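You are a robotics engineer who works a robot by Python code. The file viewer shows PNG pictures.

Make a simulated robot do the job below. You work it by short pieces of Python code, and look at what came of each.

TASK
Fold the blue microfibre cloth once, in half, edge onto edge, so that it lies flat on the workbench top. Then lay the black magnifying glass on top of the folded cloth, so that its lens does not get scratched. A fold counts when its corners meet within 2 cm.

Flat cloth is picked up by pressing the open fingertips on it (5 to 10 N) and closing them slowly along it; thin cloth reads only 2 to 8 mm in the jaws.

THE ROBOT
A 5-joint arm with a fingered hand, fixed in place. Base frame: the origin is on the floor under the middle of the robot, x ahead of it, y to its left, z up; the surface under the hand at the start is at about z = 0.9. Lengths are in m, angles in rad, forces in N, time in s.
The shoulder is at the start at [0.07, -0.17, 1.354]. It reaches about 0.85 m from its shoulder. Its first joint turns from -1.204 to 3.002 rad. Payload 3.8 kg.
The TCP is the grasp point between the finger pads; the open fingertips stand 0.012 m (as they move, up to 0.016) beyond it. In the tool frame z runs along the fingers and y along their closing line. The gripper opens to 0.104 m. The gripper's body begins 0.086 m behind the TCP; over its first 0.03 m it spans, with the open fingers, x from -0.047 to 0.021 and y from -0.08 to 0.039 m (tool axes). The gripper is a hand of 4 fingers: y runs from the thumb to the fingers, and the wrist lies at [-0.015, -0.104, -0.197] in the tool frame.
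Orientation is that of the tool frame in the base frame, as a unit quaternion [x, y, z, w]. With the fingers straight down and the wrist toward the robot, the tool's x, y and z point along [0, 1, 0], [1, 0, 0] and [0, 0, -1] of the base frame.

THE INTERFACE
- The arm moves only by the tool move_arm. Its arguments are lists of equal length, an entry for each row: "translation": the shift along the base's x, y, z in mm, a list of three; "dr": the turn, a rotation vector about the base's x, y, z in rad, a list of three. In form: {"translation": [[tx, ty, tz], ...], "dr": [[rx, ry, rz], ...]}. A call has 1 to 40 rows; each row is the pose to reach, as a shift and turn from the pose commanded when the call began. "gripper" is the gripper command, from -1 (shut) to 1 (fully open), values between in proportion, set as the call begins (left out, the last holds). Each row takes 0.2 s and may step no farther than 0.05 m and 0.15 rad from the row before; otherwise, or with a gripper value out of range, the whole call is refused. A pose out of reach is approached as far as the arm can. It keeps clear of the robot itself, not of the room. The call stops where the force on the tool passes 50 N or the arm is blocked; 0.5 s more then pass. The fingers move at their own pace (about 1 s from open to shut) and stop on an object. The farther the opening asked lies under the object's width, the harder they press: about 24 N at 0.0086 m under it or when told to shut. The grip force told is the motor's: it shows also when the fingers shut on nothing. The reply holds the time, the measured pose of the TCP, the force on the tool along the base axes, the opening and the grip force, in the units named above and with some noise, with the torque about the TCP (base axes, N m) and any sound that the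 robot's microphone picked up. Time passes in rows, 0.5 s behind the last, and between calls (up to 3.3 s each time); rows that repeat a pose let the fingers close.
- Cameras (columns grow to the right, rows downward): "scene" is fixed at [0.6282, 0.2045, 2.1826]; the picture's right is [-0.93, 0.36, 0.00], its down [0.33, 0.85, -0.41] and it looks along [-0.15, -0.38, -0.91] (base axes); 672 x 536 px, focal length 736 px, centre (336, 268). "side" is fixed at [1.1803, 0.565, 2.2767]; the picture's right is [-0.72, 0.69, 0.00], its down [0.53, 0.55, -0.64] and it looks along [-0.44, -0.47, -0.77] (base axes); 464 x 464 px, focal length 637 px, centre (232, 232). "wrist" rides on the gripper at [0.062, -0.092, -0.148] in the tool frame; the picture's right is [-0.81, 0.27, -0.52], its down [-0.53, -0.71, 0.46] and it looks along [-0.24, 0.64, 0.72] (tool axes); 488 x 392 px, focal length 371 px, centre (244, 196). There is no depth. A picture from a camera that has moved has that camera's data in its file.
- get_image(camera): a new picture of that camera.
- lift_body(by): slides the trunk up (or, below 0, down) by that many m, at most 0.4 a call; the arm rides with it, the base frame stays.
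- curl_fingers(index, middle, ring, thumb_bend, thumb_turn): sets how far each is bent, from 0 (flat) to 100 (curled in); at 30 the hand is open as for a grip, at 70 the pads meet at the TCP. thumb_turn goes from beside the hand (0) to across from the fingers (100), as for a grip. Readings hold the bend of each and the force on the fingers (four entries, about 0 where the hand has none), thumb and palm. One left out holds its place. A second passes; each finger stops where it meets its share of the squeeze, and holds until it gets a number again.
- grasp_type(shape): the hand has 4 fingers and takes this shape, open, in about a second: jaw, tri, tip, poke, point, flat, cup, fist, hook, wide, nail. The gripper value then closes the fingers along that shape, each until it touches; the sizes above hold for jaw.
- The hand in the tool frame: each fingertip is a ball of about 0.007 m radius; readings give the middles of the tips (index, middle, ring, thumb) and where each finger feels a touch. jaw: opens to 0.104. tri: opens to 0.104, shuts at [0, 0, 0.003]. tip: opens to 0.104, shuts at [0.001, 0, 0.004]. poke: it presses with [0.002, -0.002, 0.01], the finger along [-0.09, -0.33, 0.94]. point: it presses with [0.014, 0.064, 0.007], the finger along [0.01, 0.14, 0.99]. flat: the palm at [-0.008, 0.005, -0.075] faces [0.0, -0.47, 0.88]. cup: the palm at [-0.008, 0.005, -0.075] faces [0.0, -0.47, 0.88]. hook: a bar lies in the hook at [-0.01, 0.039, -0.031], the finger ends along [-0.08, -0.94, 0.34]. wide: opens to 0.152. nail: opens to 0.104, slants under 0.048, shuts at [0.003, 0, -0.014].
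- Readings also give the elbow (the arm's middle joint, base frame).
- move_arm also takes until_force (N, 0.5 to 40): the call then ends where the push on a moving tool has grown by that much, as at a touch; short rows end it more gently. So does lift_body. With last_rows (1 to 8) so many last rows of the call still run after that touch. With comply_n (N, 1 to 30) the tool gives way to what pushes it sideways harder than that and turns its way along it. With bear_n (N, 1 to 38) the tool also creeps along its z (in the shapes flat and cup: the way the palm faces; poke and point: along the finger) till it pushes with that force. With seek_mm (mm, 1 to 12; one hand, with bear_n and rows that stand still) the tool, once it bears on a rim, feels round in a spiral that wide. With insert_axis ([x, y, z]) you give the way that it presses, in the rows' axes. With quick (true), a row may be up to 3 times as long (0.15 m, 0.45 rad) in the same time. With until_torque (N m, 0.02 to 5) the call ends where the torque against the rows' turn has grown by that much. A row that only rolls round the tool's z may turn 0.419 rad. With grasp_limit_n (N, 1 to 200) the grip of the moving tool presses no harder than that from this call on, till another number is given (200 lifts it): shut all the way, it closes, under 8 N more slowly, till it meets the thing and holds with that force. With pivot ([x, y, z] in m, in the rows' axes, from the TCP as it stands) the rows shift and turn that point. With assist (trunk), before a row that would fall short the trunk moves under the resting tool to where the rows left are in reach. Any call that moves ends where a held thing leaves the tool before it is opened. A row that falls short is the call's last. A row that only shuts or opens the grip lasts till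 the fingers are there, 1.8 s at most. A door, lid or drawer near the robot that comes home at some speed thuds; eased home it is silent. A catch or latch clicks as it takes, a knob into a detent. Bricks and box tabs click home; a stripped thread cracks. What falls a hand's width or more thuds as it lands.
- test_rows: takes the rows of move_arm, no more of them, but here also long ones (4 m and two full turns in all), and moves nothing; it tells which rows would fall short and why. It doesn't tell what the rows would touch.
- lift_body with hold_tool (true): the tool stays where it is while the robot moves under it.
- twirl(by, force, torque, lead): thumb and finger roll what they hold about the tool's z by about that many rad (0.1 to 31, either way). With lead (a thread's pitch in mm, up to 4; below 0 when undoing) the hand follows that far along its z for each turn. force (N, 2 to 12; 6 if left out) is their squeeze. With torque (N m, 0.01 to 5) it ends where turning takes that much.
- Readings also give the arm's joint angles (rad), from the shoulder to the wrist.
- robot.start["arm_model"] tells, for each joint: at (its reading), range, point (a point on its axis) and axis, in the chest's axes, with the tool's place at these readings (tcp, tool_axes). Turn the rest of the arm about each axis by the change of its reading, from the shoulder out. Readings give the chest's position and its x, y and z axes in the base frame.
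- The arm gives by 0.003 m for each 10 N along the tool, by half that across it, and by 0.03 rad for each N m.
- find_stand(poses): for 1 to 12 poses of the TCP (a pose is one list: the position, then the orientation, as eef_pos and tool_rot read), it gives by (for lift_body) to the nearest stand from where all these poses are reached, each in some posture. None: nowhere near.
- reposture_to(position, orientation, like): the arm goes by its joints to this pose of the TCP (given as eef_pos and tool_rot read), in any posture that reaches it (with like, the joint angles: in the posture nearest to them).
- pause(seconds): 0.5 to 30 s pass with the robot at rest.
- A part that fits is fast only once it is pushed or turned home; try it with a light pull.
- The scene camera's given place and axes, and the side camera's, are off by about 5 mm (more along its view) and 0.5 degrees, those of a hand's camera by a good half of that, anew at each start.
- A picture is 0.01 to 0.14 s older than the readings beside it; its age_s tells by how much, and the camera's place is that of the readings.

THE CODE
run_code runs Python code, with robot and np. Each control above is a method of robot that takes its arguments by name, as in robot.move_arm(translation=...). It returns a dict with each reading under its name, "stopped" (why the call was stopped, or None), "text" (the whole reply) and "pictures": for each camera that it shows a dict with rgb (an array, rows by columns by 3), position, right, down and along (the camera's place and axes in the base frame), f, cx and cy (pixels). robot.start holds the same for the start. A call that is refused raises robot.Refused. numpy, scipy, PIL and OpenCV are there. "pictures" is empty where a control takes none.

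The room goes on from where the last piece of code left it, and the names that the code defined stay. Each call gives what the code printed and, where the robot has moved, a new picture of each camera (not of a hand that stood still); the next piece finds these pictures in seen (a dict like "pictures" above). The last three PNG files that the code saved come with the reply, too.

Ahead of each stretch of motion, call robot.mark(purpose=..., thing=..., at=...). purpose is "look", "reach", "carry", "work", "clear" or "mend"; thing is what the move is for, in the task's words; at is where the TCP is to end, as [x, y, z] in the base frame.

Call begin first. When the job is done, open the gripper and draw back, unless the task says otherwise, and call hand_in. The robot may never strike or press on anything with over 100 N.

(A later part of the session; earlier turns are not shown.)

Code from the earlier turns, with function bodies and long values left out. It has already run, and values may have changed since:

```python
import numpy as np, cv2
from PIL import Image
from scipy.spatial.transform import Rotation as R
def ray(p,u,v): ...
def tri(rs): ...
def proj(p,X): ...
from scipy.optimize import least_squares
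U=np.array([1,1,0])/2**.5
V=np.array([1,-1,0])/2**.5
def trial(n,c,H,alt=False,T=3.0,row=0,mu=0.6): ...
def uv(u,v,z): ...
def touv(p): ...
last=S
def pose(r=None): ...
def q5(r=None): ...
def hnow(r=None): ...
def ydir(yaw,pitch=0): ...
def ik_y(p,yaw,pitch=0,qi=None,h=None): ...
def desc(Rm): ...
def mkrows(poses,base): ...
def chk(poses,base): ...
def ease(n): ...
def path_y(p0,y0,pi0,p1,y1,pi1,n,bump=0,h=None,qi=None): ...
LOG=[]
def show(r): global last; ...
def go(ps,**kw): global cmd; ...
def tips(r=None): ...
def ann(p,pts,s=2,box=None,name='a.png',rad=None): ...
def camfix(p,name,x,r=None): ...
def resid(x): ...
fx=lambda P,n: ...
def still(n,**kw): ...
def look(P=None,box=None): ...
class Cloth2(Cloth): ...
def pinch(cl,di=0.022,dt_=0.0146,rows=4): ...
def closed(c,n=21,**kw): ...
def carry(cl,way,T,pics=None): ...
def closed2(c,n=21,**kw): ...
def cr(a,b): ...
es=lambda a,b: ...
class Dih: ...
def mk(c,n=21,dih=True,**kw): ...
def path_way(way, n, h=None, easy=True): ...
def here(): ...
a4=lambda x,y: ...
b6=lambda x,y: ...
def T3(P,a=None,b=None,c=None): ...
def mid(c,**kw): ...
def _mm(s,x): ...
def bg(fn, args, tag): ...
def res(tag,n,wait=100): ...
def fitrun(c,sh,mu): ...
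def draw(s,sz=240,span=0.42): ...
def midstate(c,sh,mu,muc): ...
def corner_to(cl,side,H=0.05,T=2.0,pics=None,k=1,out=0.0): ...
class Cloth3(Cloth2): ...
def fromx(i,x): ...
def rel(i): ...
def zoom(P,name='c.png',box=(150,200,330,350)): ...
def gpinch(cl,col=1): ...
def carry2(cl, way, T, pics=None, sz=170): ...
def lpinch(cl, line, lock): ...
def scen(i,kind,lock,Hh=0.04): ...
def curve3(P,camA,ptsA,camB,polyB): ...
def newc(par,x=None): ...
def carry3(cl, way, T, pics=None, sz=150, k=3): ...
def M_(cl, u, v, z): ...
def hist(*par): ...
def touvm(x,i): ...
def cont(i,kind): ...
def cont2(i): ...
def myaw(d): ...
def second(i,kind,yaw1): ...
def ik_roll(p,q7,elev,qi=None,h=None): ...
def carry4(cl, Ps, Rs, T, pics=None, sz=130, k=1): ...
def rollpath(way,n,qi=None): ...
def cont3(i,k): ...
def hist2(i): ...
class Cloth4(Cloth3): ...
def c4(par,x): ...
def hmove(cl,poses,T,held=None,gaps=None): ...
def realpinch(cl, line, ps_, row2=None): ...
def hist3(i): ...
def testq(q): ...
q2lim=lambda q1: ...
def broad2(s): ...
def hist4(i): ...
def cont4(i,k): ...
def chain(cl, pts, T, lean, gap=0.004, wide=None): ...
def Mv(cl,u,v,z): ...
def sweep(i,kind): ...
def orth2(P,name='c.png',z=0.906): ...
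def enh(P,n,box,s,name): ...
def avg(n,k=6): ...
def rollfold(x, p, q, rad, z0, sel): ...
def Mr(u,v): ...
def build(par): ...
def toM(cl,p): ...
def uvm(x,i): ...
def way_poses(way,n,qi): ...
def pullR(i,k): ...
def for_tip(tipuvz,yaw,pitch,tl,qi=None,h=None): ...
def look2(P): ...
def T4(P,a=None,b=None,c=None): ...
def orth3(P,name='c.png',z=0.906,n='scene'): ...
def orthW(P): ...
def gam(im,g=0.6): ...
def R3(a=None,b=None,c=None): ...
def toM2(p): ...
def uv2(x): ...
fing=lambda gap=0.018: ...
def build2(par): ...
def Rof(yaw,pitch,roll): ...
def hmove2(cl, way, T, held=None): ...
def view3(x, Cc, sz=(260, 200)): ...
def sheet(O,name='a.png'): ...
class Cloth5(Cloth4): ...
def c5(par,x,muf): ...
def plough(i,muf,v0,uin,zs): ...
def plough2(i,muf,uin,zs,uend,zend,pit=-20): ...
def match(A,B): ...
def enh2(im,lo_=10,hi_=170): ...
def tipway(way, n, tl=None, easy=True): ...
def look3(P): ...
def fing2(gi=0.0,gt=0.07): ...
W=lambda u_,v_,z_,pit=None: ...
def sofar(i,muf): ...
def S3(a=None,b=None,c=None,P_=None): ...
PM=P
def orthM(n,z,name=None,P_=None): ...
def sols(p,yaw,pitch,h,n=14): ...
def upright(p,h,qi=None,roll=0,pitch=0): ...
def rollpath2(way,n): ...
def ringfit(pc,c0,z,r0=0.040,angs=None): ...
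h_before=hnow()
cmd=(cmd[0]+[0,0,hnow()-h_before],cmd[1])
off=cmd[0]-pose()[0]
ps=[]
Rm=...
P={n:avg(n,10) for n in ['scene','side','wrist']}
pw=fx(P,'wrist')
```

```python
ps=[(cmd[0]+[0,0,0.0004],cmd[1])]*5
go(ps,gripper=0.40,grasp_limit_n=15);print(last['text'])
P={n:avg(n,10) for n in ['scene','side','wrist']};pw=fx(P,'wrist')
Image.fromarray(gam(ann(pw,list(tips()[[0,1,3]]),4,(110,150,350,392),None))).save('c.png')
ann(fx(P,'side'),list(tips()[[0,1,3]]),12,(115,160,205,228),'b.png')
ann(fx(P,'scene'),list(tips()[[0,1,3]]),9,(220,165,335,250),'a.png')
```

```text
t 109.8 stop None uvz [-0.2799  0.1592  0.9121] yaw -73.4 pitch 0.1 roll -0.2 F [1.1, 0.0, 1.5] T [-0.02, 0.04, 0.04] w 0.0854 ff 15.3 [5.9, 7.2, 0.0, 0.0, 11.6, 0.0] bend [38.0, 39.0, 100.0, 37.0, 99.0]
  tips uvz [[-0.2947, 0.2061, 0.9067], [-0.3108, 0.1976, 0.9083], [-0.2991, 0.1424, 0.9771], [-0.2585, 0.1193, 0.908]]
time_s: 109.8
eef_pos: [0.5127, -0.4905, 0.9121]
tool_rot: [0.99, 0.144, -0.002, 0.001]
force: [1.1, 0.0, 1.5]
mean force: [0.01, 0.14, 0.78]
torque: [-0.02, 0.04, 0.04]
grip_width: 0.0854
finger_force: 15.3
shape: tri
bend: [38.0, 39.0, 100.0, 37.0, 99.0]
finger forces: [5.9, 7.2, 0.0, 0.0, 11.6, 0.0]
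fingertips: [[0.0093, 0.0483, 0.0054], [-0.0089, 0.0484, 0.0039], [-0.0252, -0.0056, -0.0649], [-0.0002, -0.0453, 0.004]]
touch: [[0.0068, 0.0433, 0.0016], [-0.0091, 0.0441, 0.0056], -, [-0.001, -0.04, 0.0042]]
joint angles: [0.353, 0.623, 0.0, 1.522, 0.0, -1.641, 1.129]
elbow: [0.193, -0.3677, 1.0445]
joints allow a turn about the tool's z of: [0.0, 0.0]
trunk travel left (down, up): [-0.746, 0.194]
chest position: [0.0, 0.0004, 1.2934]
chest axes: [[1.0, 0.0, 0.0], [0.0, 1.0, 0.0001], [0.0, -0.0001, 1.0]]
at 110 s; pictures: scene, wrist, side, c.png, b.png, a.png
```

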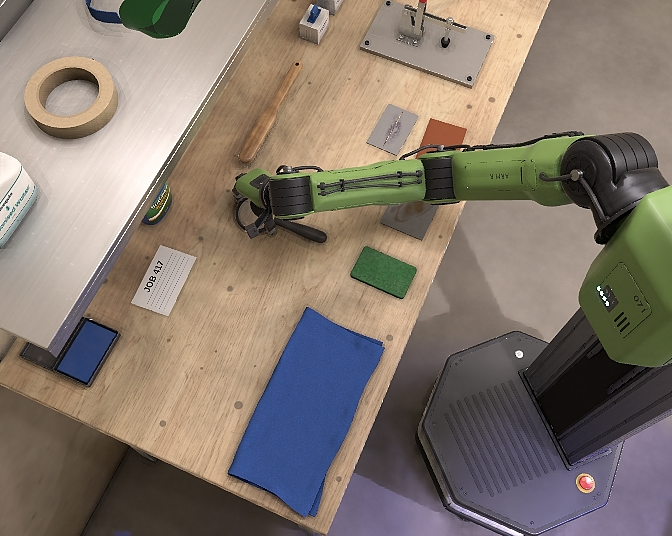

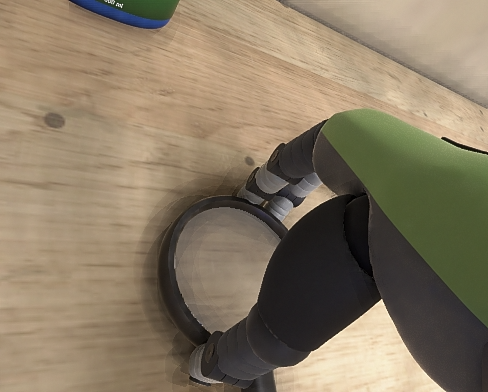

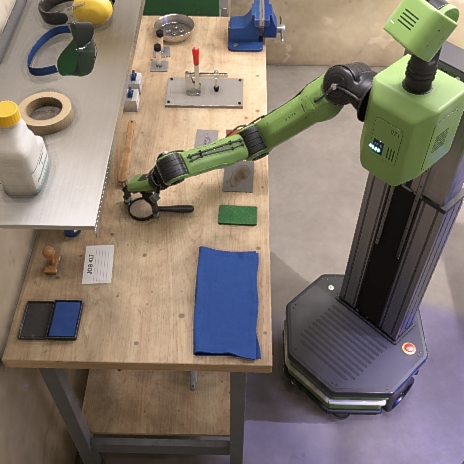

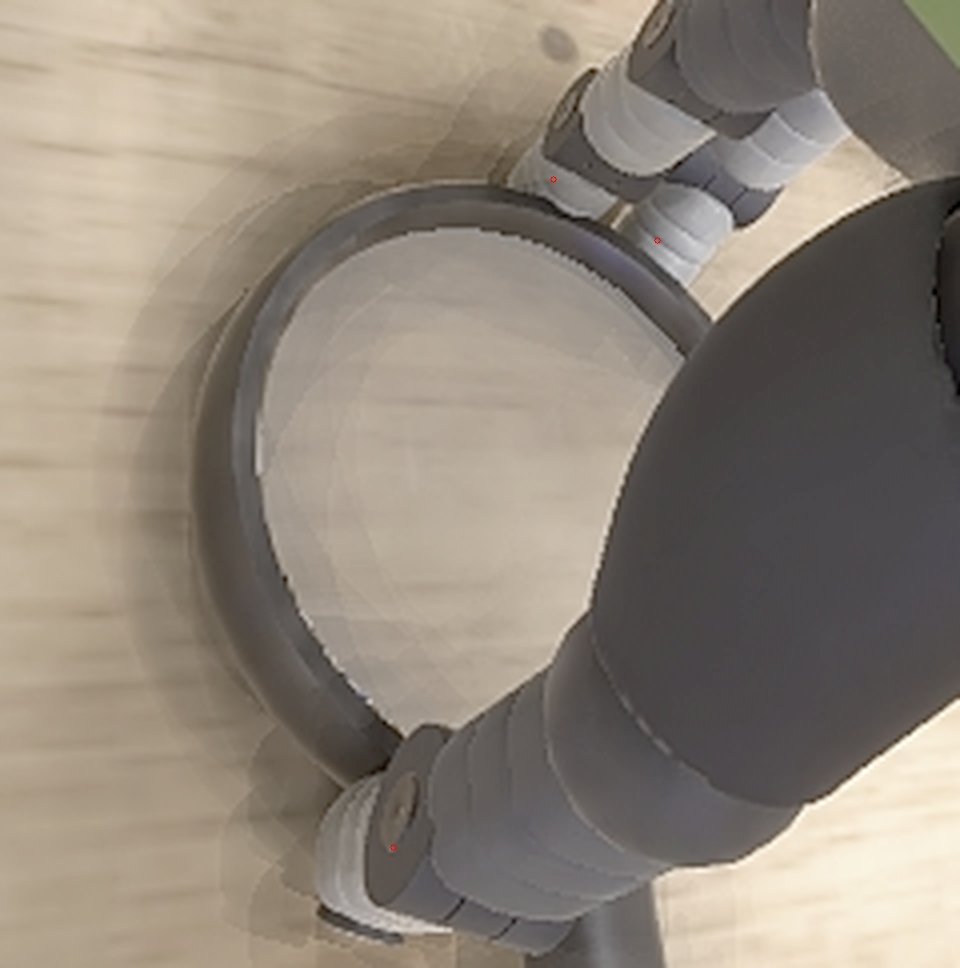

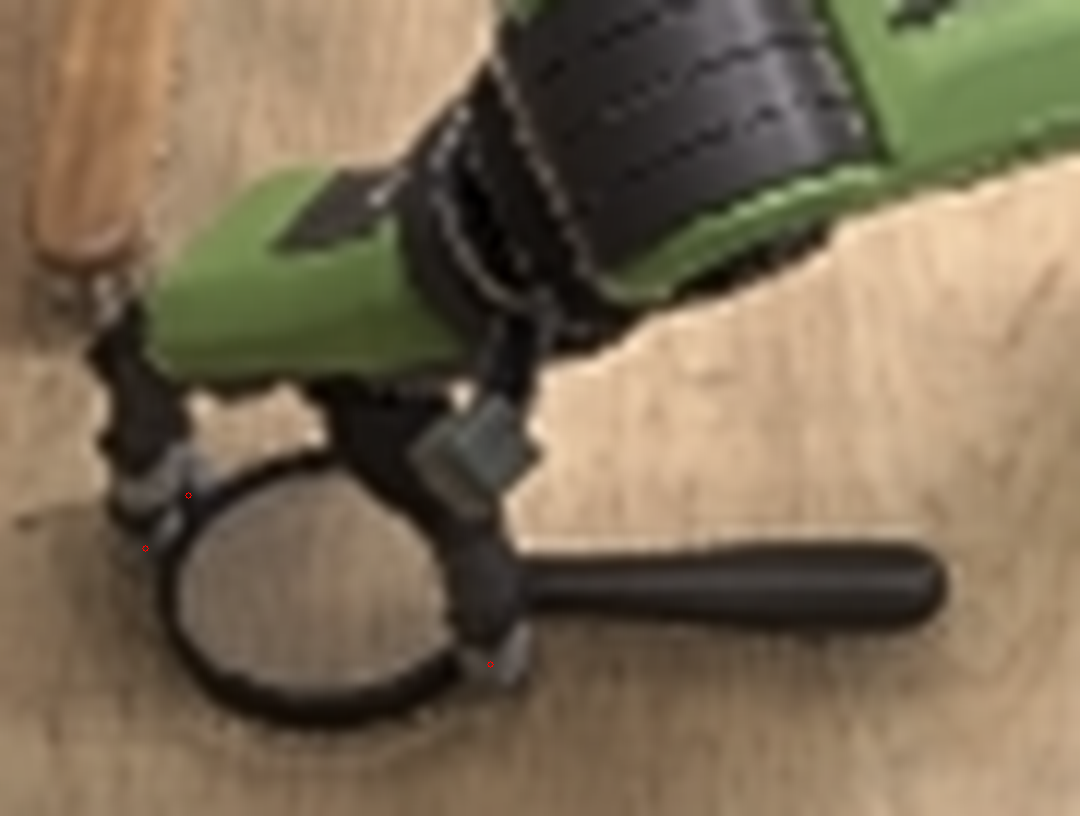

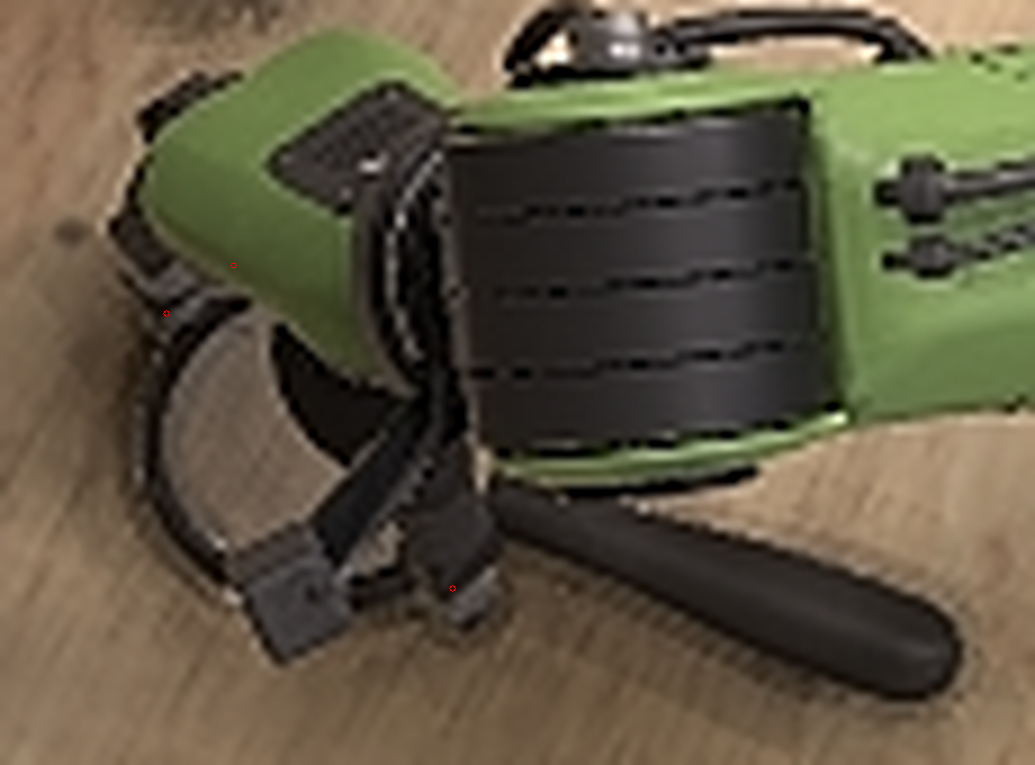

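```python
Pg=P;pg_,Rg=pose();off=cmd[0]-pose()[0];c0=touv(cmd[0])
ps=[]
for dz in [0.003,0.009,0.017,0.025,0.031]:
    p=uv(c0[0]+dz*0.1,c0[1]-dz*0.1,c0[2]+dz);q,Rm,e=upright(p,hnow(),q5(),roll=-0.3);ps.append((p,Rm))
robot.mark(purpose='carry',thing='black magnifying glass',at=uv(0.06,-0.088,0.918).tolist())
go(ps);print([l for l in last['text'].split('\n') if 'touch' in l])
P={n:avg(n,10) for n in ['scene','side','wrist']};pw=fx(P,'wrist')
def magpts(pp,Rm):
    pts=[uv(-0.2825,0.023,0.9135),uv(-0.2815,0.10,0.911)]+[uv(-0.280+0.04*np.cos(a),0.159+0.04*np.sin(a),0.909) for a in np.arange(0,6.28,0.785)]
    return [pp+Rm@Rg.T@(x-pg_) for x in pts]
mp_=magpts(*pose())
Image.fromarray(gam(ann(pw,mp_,4,(110,150,350,392),None))).save('c.png')
ann(fx(P,'side'),mp_,12,(115,150,205,228),'b.png')
ann(fx(P,'scene'),mp_,9,(220,160,335,250),'a.png')
```

```text
t 111.3 stop None uvz [-0.2774  0.1558  0.9429] yaw -75.4 pitch 0.1 roll -0.1 F [0.5, -0.6, -1.7] T [-0.04, -0.03, 0.0] w 0.0813 ff 14.3 [3.9, 7.9, 0.1, 0.0, 11.4, 0.0] bend [40.0, 39.0, 100.0, 40.0, 99.0]
  tips uvz [[-0.2923, 0.1991, 0.9385], [-0.3083, 0.1938, 0.9396], [-0.2977, 0.14, 1.0093], [-0.2551, 0.1179, 0.9388]]
['touch: [[0.008, 0.0405, 0.0055], [-0.008, 0.0428, 0.0033], -, [-0.0003, -0.0384, 0.0034]]']
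at 111 s; pictures: scene, wrist, side, c.png, b.png, a.png
```

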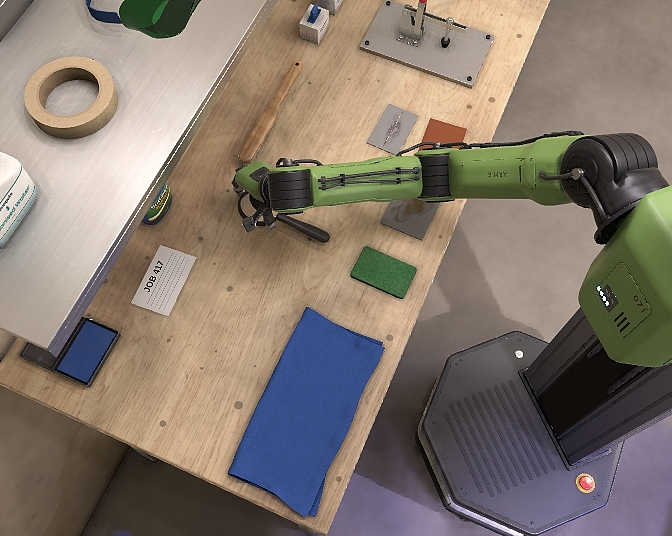

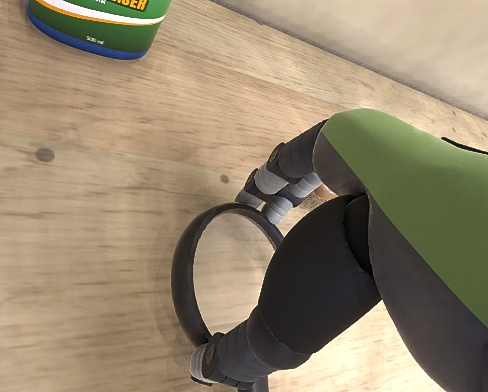

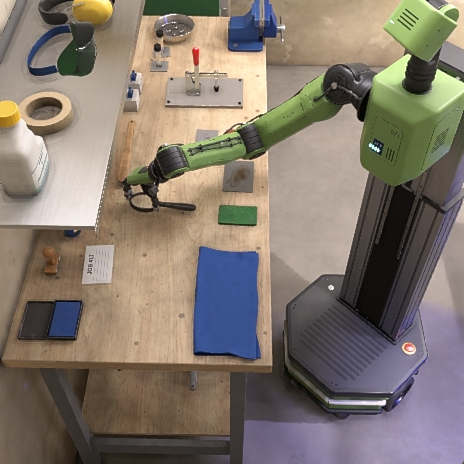

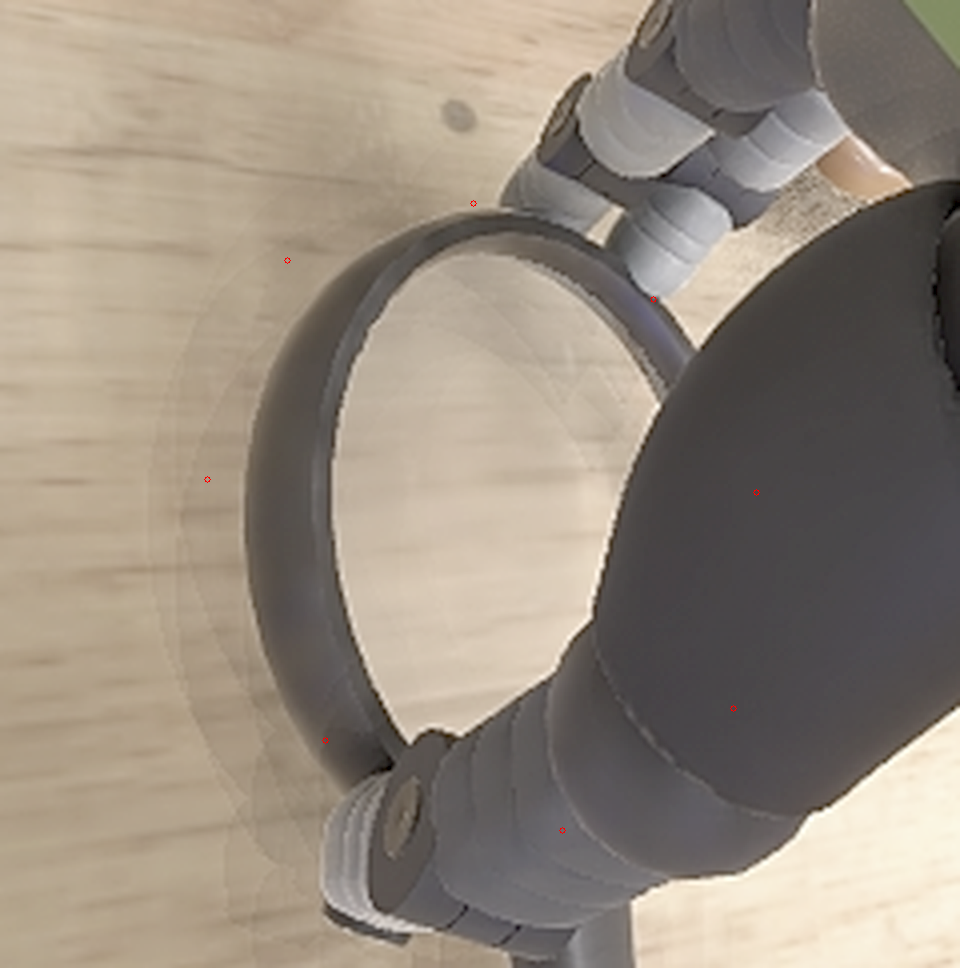

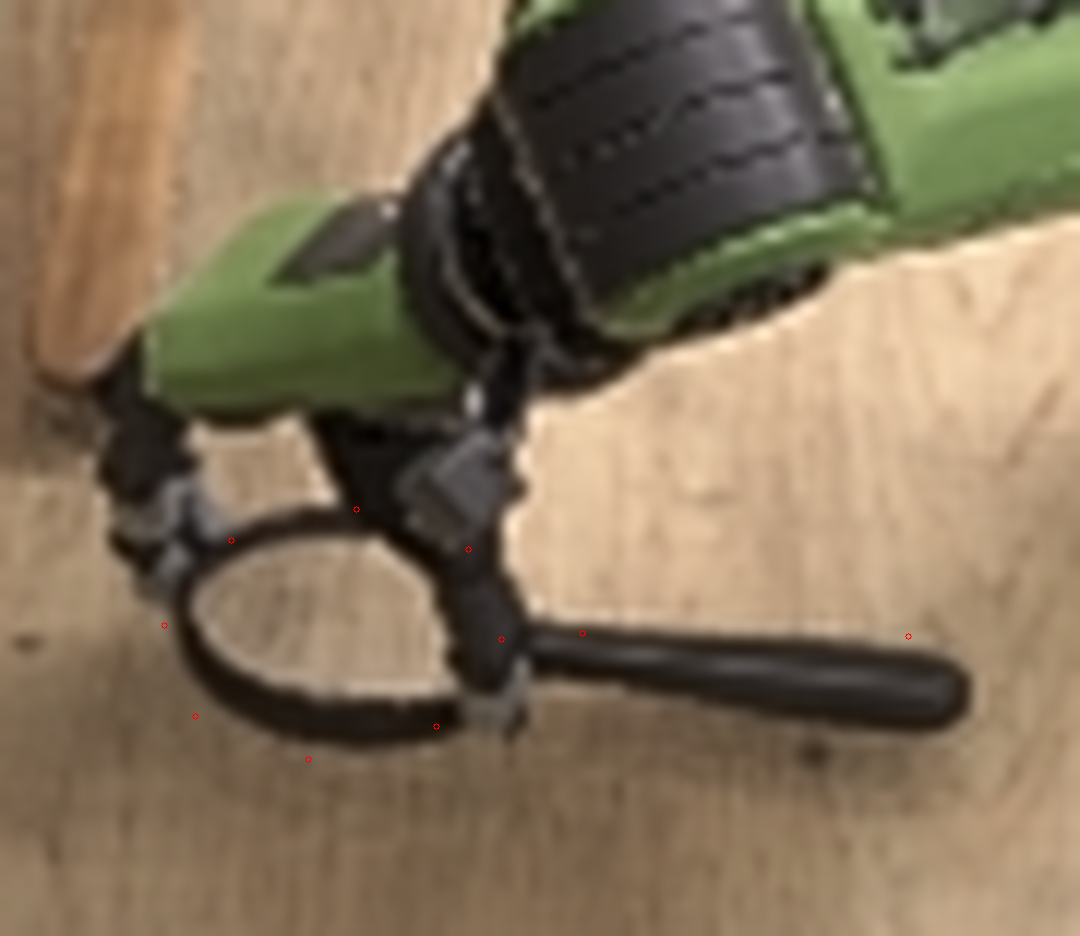

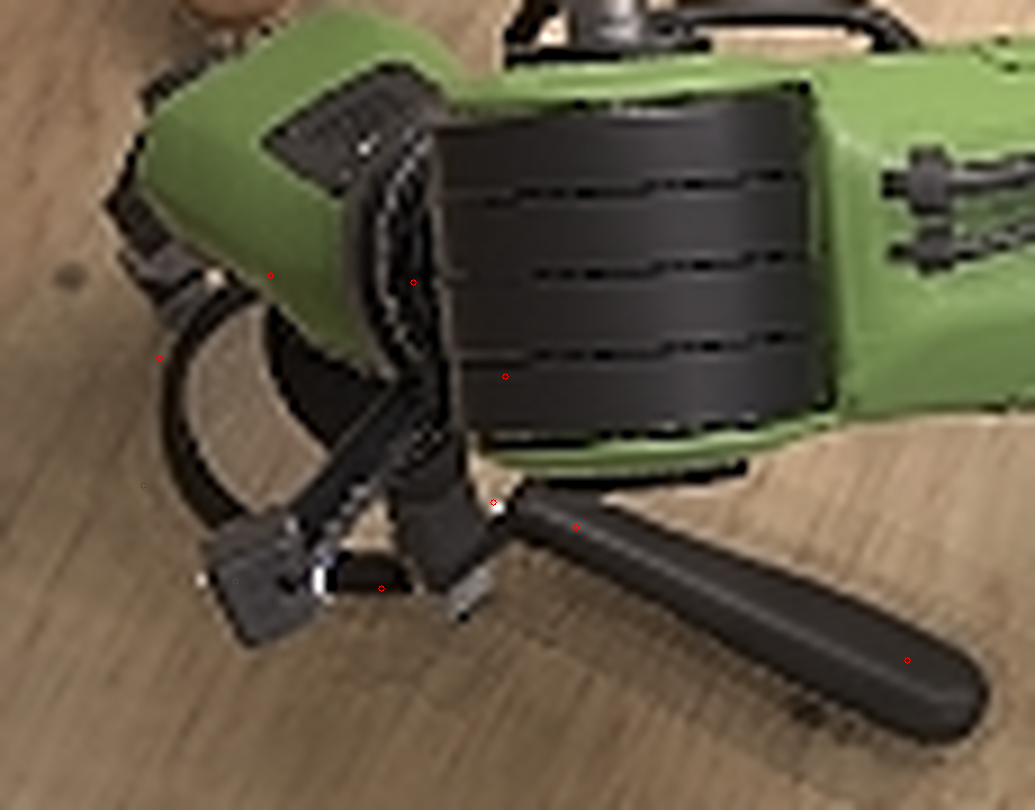

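```python
def MT(P_,a,b,oa,ob):
    X,e=tri([ray(fx(P_,'scene'),oa[0]+a[0]/9,oa[1]+a[1]/9),ray(fx(P_,'side'),ob[0]+b[0]/12,ob[1]+b[1]/12)]);return touv(X),e
print('now end',MT(P,(938,693),(928,692),(220,160),(115,150)),'neck',MT(P,(530,513),(540,648),(220,160),(115,150)))
print('gripped end',MT(Pg,(910,648),(905,587),(220,165),(115,160)),'neck',MT(Pg,(520,510),(540,582),(220,165),(115,160)))
print(last['text'])
print([(np.round(r['force'],1).tolist(),r['torque']) for r in LOG[-6:]])
```

```text
now end (array([-0.2843,  0.0168,  0.9151]), [0.0, 0.0]) neck (array([-0.2793,  0.1082,  0.9343]), [0.0008, 0.0008])
gripped end (array([-0.284 ,  0.0229,  0.9102]), [0.0004, 0.0004]) neck (array([-0.276 ,  0.1096,  0.9193]), [0.0014, 0.0014])
time_s: 111.3
eef_pos: [0.512, -0.4863, 0.9429]
tool_rot: [0.992, 0.127, -0.001, 0.001]
force: [0.5, -0.6, -1.7]
torque: [-0.04, -0.03, 0.0]
grip_width: 0.0813
finger_force: 14.3
shape: tri
bend: [40.0, 39.0, 100.0, 40.0, 99.0]
finger forces: [3.9, 7.9, 0.1, 0.0, 11.4, 0.0]
fingertips: [[0.0091, 0.0449, 0.0045], [-0.0074, 0.0484, 0.0034], [-0.0256, -0.0032, -0.0663], [0.0001, -0.044, 0.004]]
touch: [[0.008, 0.0405, 0.0055], [-0.008, 0.0428, 0.0033], -, [-0.0003, -0.0384, 0.0034]]
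joint angles: [0.391, 0.637, 0.0, 1.583, 0.0, -1.749, 1.136]
elbow: [0.1983, -0.3727, 1.0509]
joints allow a turn about the tool's z of: [0.0, 0.0]
trunk travel left (down, up): [-0.746, 0.194]
chest position: [0.0001, 0.0003, 1.2934]
chest axes: [[1.0, 0.0, -0.0001], [0.0, 1.0, 0.0003], [0.0001, -0.0003, 1.0]]
[([-0.7, 1.0, 0.0], [0.0, -0.01, 0.0]), ([-0.5, 0.6, 0.7], [0.02, 0.03, 0.0]), ([-1.1, 0.4, 0.2], [0.03, 0.01, 0.03]), ([-1.1, -0.1, 1.1], [0.01, 0.0, 0.03]), ([1.1, 0.0, 1.5], [-0.02, 0.04, 0.04]), ([0.5, -0.6, -1.7], [-0.04, -0.03, 0.0])]
at 111 s; pictures: none, as the robot has not moved
```

```python
from scipy.ndimage import map_coordinates,gaussian_filter
from scipy.optimize import minimize
P={n:avg(n,24) for n in ['scene','side','wrist']};Pl=P
def handle_fit(P_,E0,N0):
    D=[]
    for n in ['scene','side']:
        pc=fx(P_,n);g=np.asarray(pc['rgb'],float)[...,0];c=proj(pc,uv(*E0)*0.75+uv(*N0)*0.25);w=18 if n=='scene' else 13
        ys,xs=np.mgrid[int(c[1])-w:int(c[1])+w,int(c[0])-w:int(c[0])+w+4];rays=(xs[...,None]+0.5-pc['cx'])/pc['f']*pc['right']+(ys[...,None]+0.5-pc['cy'])/pc['f']*pc['down']+pc['along'];rays/=np.linalg.norm(rays,axis=2)[...,None]
        v_=g[ys,xs];bgl=np.percentile(v_,60);t=np.clip((0.78*bgl-v_)/(0.78*bgl-70),0,1);D.append((pc,rays,t))
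    ss=np.linspace(0,1,30)
    def f(x):
        E,N=uv(*x[:3]),uv(*x[3:6]);d=(N-E)/np.linalg.norm(N-E);o=[]
        for pc,rays,t in D:
            C_=E+np.outer(ss*0.085,d)-pc['position'];rr=np.interp(ss,[0,0.25,0.6,1],[x[6],x[6]+0.0005,x[6]-0.002,x[6]-0.004])
            al=rays@C_.T;dist=np.sqrt(np.maximum(0,(C_*C_).sum(1)-al**2))-rr;m=1/(1+np.exp(np.clip(dist.min(2)/0.0006,-30,30)));o.append((m-t).ravel())
        return np.r_[np.concatenate(o),(x[4]-N0[1])*100]
    r=least_squares(f,np.r_[E0,N0,0.012],x_scale=0.001);return np.round(r.x,4)
print('rest ',handle_fit(PM,(-0.282,0.023,0.9125),(-0.2805,0.108,0.911)))
print('grip ',handle_fit(Pg,(-0.284,0.023,0.9125),(-0.2805,0.108,0.911)))
print('now  ',handle_fit(P,(-0.2843,0.017,0.915),(-0.279,0.108,0.934)))
```

```text
rest  [-0.284   0.0253  0.9051 -0.2762  0.108   0.9125  0.0129]
grip  [-0.282   0.0266  0.9091 -0.2798  0.108   0.9043  0.014 ]
now   [-0.2832  0.0211  0.9119 -0.2827  0.108   0.9207  0.0138]
at 111 s; pictures: none, as the robot has not moved
```

```python
c0=touv(cmd[0]);ps=[]
for dz in [0.004,0.008,0.011]:
    p=uv(c0[0]+dz*0.1,c0[1]-dz*0.1,c0[2]+dz);q,Rm,e=upright(p,hnow(),q5(),roll=-0.3);ps.append((p,Rm))
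go(ps);print([l for l in last['text'].split('\n') if 'touch' in l or 'fingertips' in l])
P={n:avg(n,16) for n in ['scene','side','wrist']};pw=fx(P,'wrist')
Image.fromarray(np.hstack([gam(ann(fx(P_,'wrist'),[],3,(140,170,320,392),None)) for P_ in (Pg,Pl,P)])).save('c.png')
Image.fromarray(np.vstack([ann(fx(P_,'side'),[],10,(115,180,205,222),None) for P_ in (Pg,Pl,P)])).save('b.png')
Image.fromarray(np.vstack([ann(fx(P_,'scene'),[],8,(230,200,340,250),None) for P_ in (Pg,Pl,P)])).save('a.png')
```

```text
t 112.4 stop None uvz [-0.2751  0.1557  0.9532] yaw -76.0 pitch 0.3 roll -0.0 F [0.4, -1.1, -1.3] T [-0.02, -0.07, 0.0] w 0.0804 ff 14.7 [3.9, 7.9, 0.0, 0.0, 11.2, 0.0] bend [40.0, 39.0, 100.0, 40.0, 99.0]
  tips uvz [[-0.2904, 0.1989, 0.949], [-0.3063, 0.1934, 0.9501], [-0.2951, 0.1395, 1.0195], [-0.2523, 0.1181, 0.9489]]
['fingertips: [[0.0091, 0.0449, 0.0045], [-0.0074, 0.0484, 0.0034], [-0.0256, -0.0032, -0.0663], [0.0001, -0.044, 0.004]]', 'touch: [[0.0082, 0.0394, 0.0052], [-0.008, 0.0431, 0.0039], -, [-0.0013, -0.0391, 0.0041]]']
at 112 s; pictures: scene, wrist, side, c.png, b.png, a.png
```

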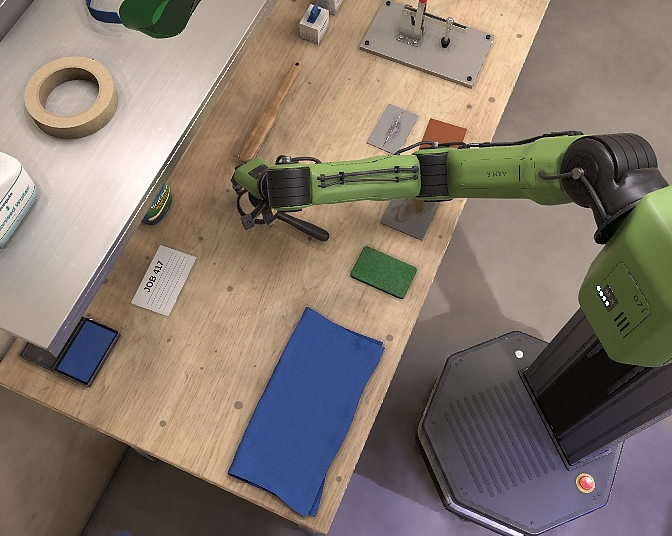

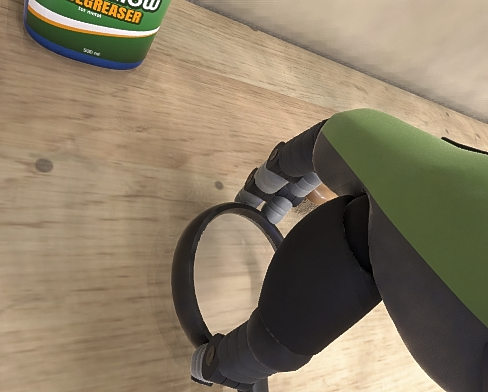

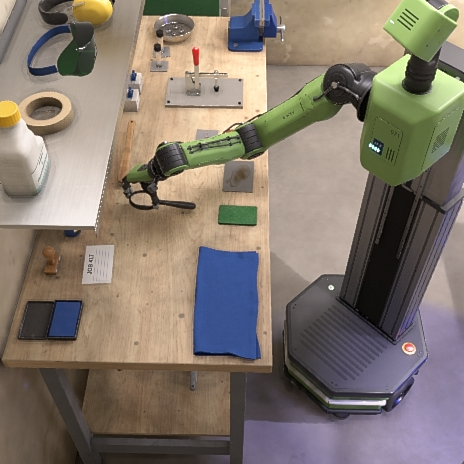

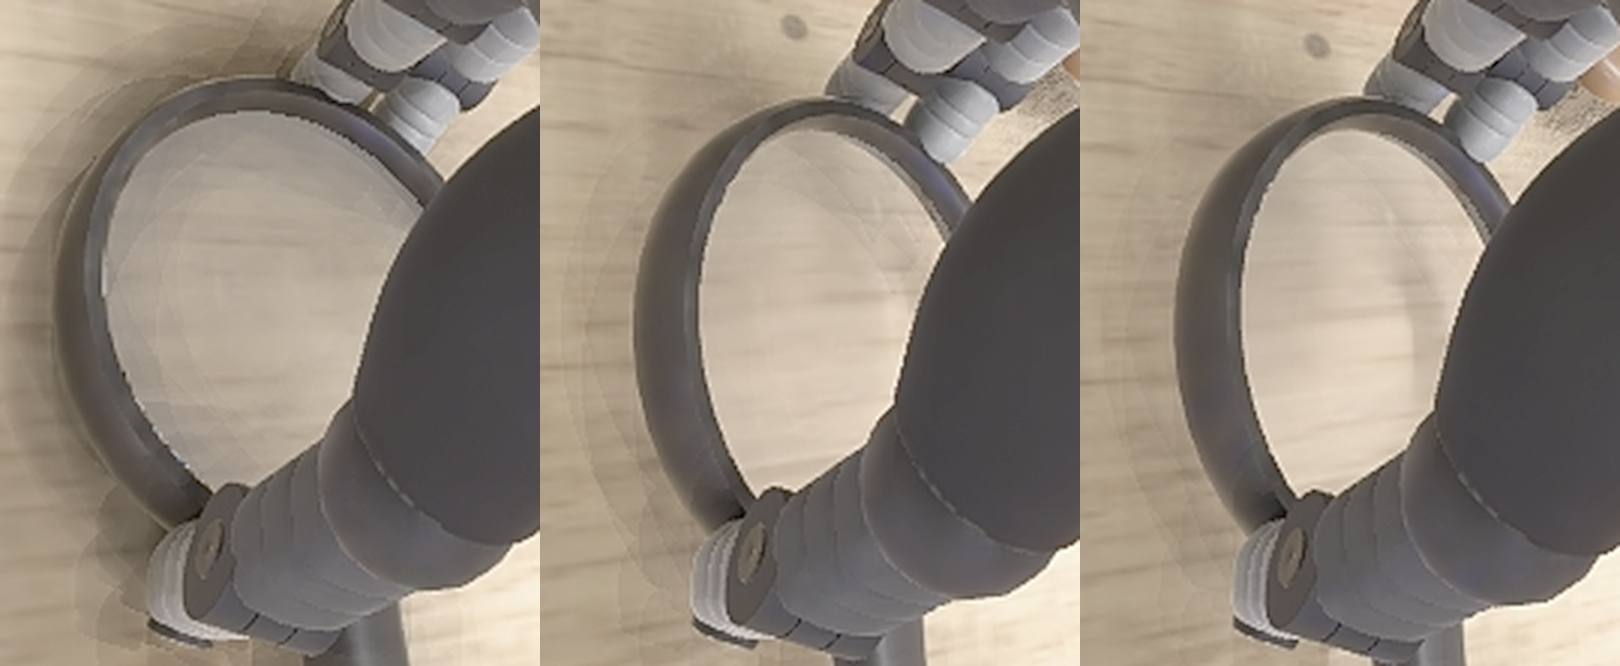

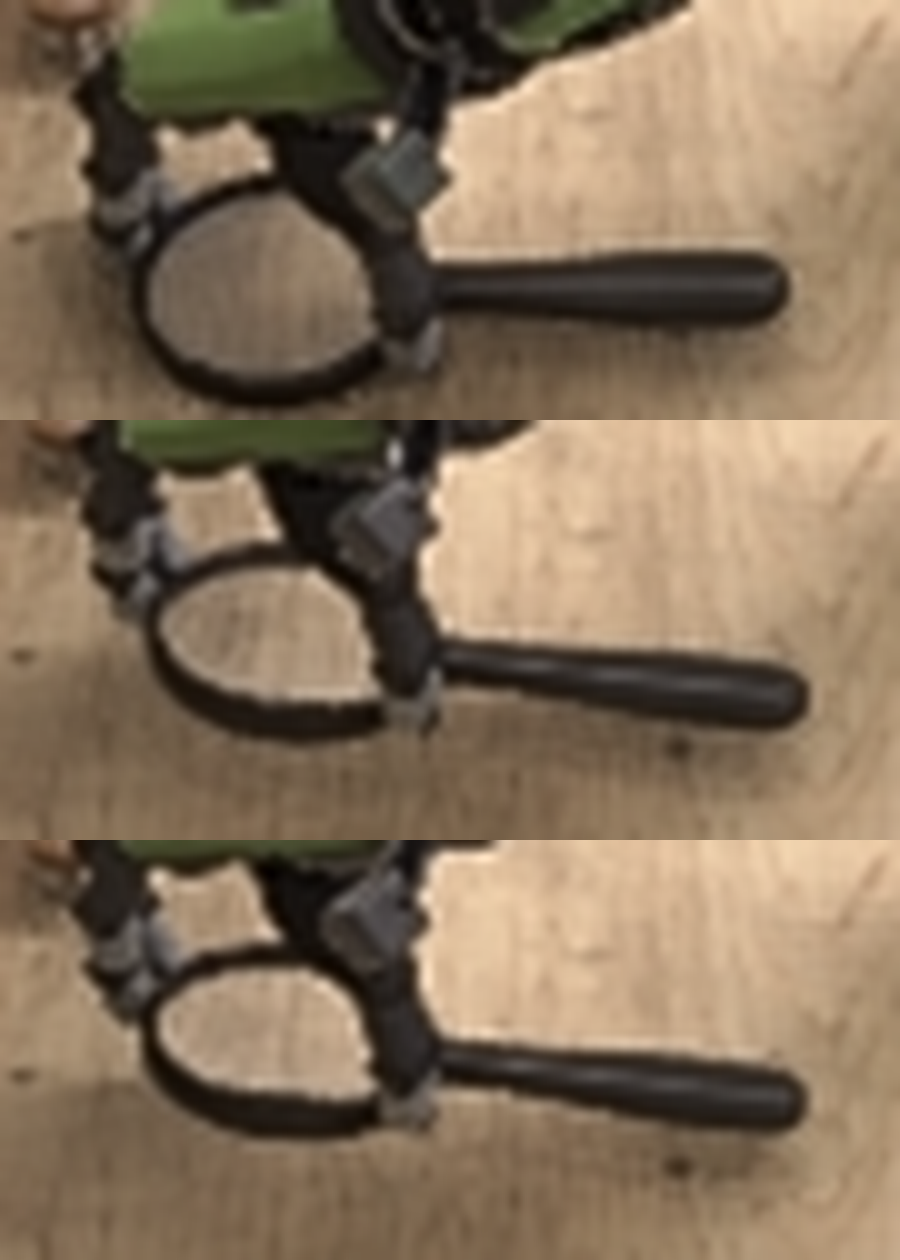

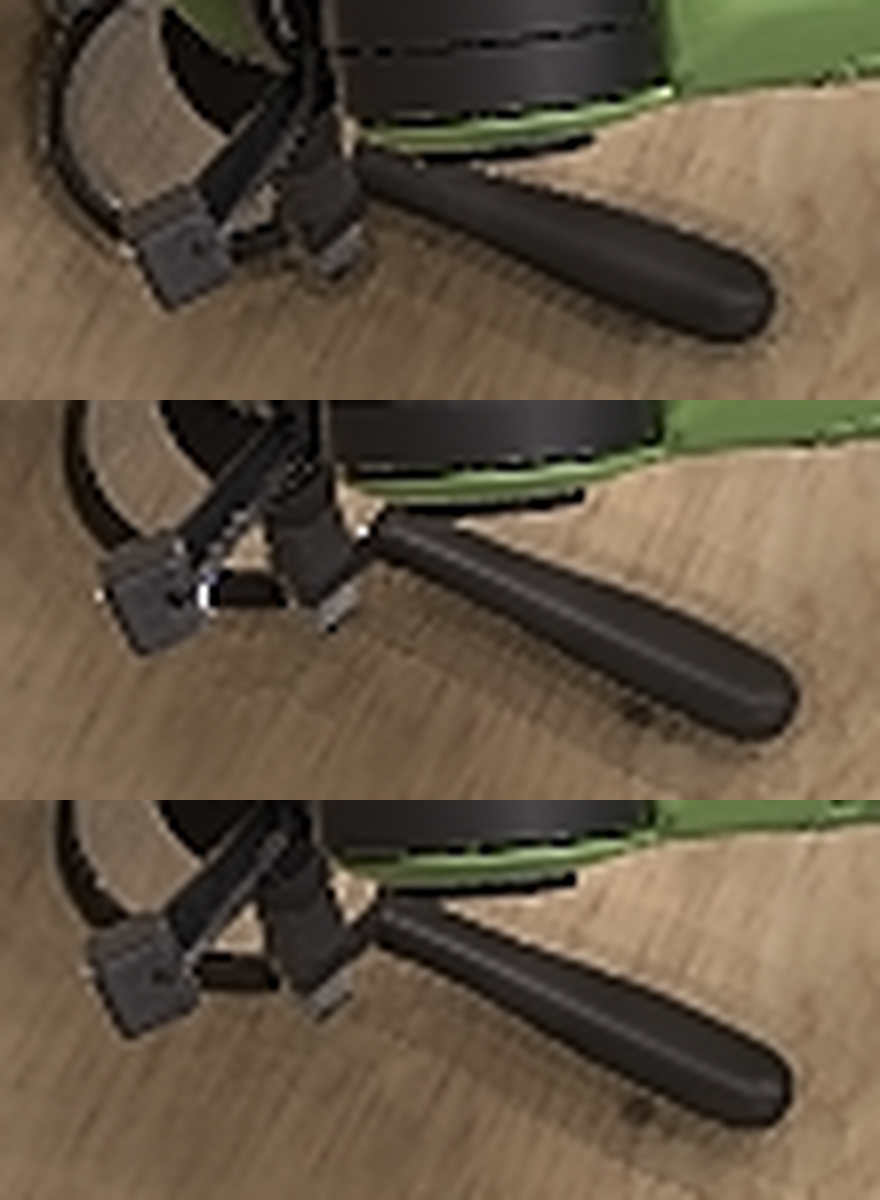

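```python
def magmodel():
    a=np.linspace(0,2*np.pi,240,endpoint=False);b=np.linspace(0,2*np.pi,14,endpoint=False);A,B=np.meshgrid(a,b);r=0.0398+0.003*np.cos(B)
    return np.c_[(r*np.cos(A)).ravel(),(r*np.sin(A)).ravel(),(0.0058*np.sin(B)).ravel()]
MM=magmodel()
def projv(pc,X): D=X-pc['position'];z=D@pc['along'];return np.c_[pc['cx']+pc['f']*(D@pc['right'])/z,pc['cy']+pc['f']*(D@pc['down'])/z]
def magfit(P_,outer,inner,E,pp,Rm):
    pw=fx(P_,'wrist');B_=np.c_[-V,U,[0,0,1.]]
    if np.linalg.det(B_)<0: B_[:,1]*=-1
    a=np.linspace(0,2*np.pi,360);b=np.linspace(0,2*np.pi,24)
    def f(x):
        Ro=R.from_rotvec(x[3:]).as_matrix()@B_;c=pp+x[:3];o=[]
        for px,sg in [(p,1) for p in outer]+[(p,-1) for p in inner]:
            o0,d=pw['position'],None
            d=(px[0]-pw['cx'])/pw['f']*pw['right']+(px[1]-pw['cy'])/pw['f']*pw['down']+pw['along'];d/=np.linalg.norm(d)
            s=np.linspace(-0.015,0.015,61)+((c-o0)@Ro[:,2])/(d@Ro[:,2]);Y=(o0+np.outer(s,d)-c)@Ro
            rho=np.hypot(Y[:,0],Y[:,1])-0.0398;k=np.hypot(rho/0.003,Y[:,2]/0.0058).argmin();o.append(((np.hypot(rho[k]/0.003,Y[k,2]/0.0058))*np.sign(rho[k])*sg-1)*3)
        return np.r_[o,(c+Ro[:,0]*0.135-uv(*E))*1000/2,(Rm.T@x[:3]-[0,0.001,0.004])*1000/2]
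    r=least_squares(f,[0,0,-0.004,0,0,0],x_scale=[.001]*3+[.02]*3,diff_step=None);Ro=R.from_rotvec(r.x[3:]).as_matrix()@B_
    return pp+r.x[:3],Ro,r.fun
T_=lambda L,x0:[(140+(a-x0)/3,170+b/3) for a,b in L]
E_now=tri([ray(fx(P,'scene'),230+750/8,200+(1087-800)/8),ray(fx(P,'side'),115+772/10,180+(1102-840)/10)]);print(touv(E_now[0]),E_now[1])
pp,Rm=pose()
cM,RM,fr=magfit(P,T_([(1174,340),(1190,235),(1230,170),(1300,115),(1365,97),(1510,210),(1190,440),(1225,510)],1080),T_([(1241,320),(1250,215),(1300,143),(1360,128),(1430,160),(1485,240),(1260,420),(1295,495)],1080),touv(E_now[0]),pp,Rm)
print(np.round(fr,1));cT=Rm.T@(cM-pp);RT=Rm.T@RM;print('centre',cT,'normal',RT[:,2],'handle',RT[:,0],'tilt',np.degrees(np.arccos(RM[2,2])))
im=ann(fx(P,'wrist'),[],3,(140,170,320,392),None).copy()
for a in ((projv(fx(P,'wrist'),cM+MM[::7]@RM.T)-[140,170])*3).astype(int): cv2.circle(im,tuple(map(int,a)),0,(255,0,0),-1)
Image.fromarray(im).save('c.png')
ann(fx(P,'side'),[cM+RM@np.array([0.04*np.cos(a),0.04*np.sin(a),0]) for a in np.arange(0,6.28,0.4)]+[cM+RM[:,0]*s for s in (0.06,0.1,0.135)],10,(115,170,205,222),'b.png')
```

```text
[-0.2822  0.0167  0.9237] [0.0001, 0.0001]
[ 0.5  0.3 -0.8 -1.8 -0.9 -1.   0.4 -0.   0.2 -0.6 -0.4 -0.1 -0.8 -0.7  0.6  0.8  0.1 -0.1  0.1 -3.5 -1.8  0.7]
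centre [-0.007  -0.0026  0.0055] normal [-0.305  -0.0048 -0.9523] handle [-0.5225 -0.8352  0.1716] tilt 17.728558854699475
at 112 s; pictures: c.png, b.png
```

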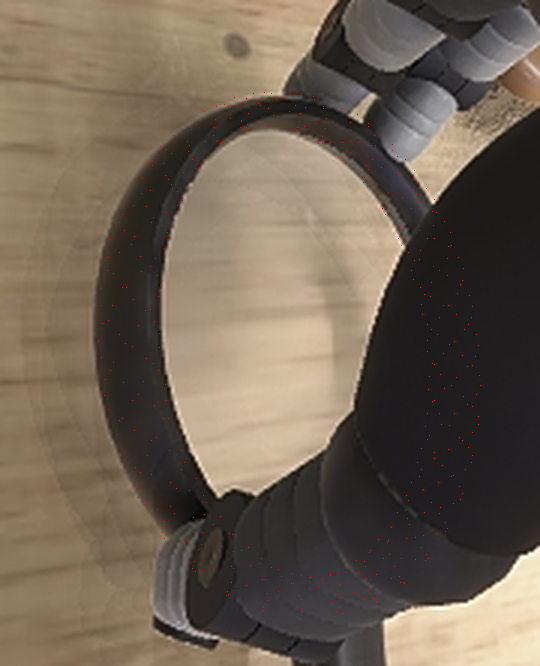

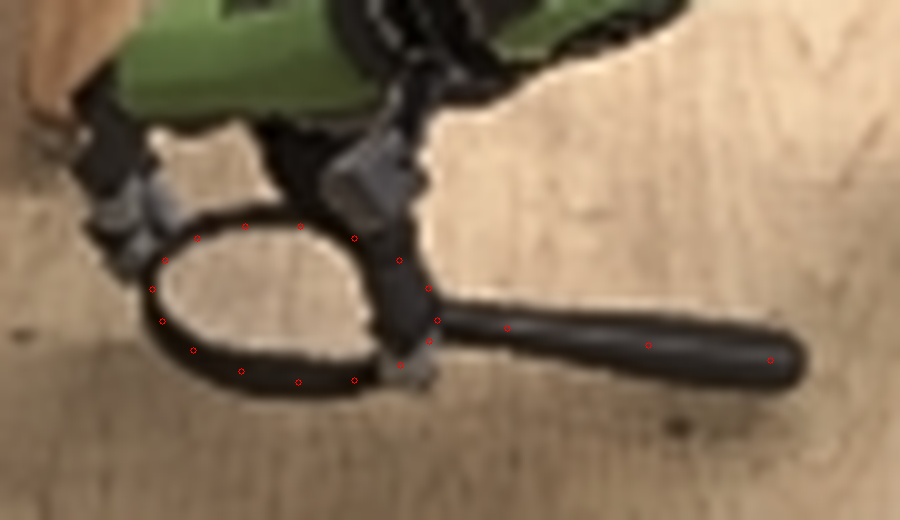

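```python
def rolled(p,roll,pitch=0,qi=None,h=None):
    return upright(p,hnow() if h is None else h,qi,roll,pitch)
TIP=np.array(last['fingertips'])
def lows(p,Rm):
    c=p+Rm@cT;Ro=Rm@RT;ring=c+MM@Ro.T;e=c+Ro[:,0]*0.135
    return 'lens %s end %s | lowest: ring %.4f (far side %.4f) handle %.4f tips %s'%(np.round(touv(c),3),np.round(touv(e),3),ring[:,2].min(),ring[:,2].max()-0.0116,e[2]-0.012,np.round((p+TIP[[0,1,3]]@Rm.T)[:,2]-0.0072,4))
for rol in [-14,-17,-20]:
  for pit in [0,-2]:
    p=uv(0.07,-0.10,0.922);q,Rm,e=rolled(p,rol,pit,np.array([0.4,-0.15,1.7,-1.4,-0.5]));print(desc(Rm),np.round(q,2),'marg %.2f'%(q[1]-q2lim(q[0])),lows(p,Rm))
```

```text
yaw 37.9 pitch 0.0 roll -14.0 [ 0.37 -0.23  1.75 -1.47 -0.73] marg -0.04 lens [ 0.066 -0.092  0.918] end [-0.055 -0.033  0.913] | lowest: ring 0.9101 (far side 0.9151) handle 0.9010 tips [0.9082 0.9133 0.9109]
yaw 39.8 pitch -2.0 roll -14.0 [ 0.39 -0.23  1.73 -1.51 -0.76] marg -0.03 lens [ 0.067 -0.092  0.918] end [-0.053 -0.029  0.917] | lowest: ring 0.9099 (far side 0.9154) handle 0.9050 tips [0.9067 0.9116 0.9124]
yaw 41.4 pitch -0.0 roll -17.0 [ 0.35 -0.24  1.76 -1.45 -0.82] marg -0.05 lens [ 0.067 -0.092  0.919] end [-0.05  -0.025  0.917] | lowest: ring 0.9126 (far side 0.9134) handle 0.9053 tips [0.9078 0.9137 0.9109]
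yaw 43.4 pitch -2.0 roll -17.0 [ 0.37 -0.23  1.74 -1.49 -0.85] marg -0.04 lens [ 0.067 -0.092  0.919] end [-0.048 -0.021  0.921] | lowest: ring 0.9119 (far side 0.9143) handle 0.9093 tips [0.9063 0.912  0.9125]
yaw 44.5 pitch -0.0 roll -20.0 [ 0.34 -0.24  1.78 -1.43 -0.9 ] marg -0.07 lens [ 0.067 -0.092  0.919] end [-0.046 -0.018  0.922] | lowest: ring 0.9120 (far side 0.9149) handle 0.9096 tips [0.9075 0.9141 0.911 ]
yaw 46.6 pitch -2.0 roll -20.0 [ 0.36 -0.24  1.76 -1.47 -0.93] marg -0.06 lens [ 0.068 -0.091  0.919] end [-0.043 -0.014  0.926] | lowest: ring 0.9117 (far side 0.9154) handle 0.9136 tips [0.9059 0.9124 0.9125]
at 112 s; pictures: none, as the robot has not moved
```

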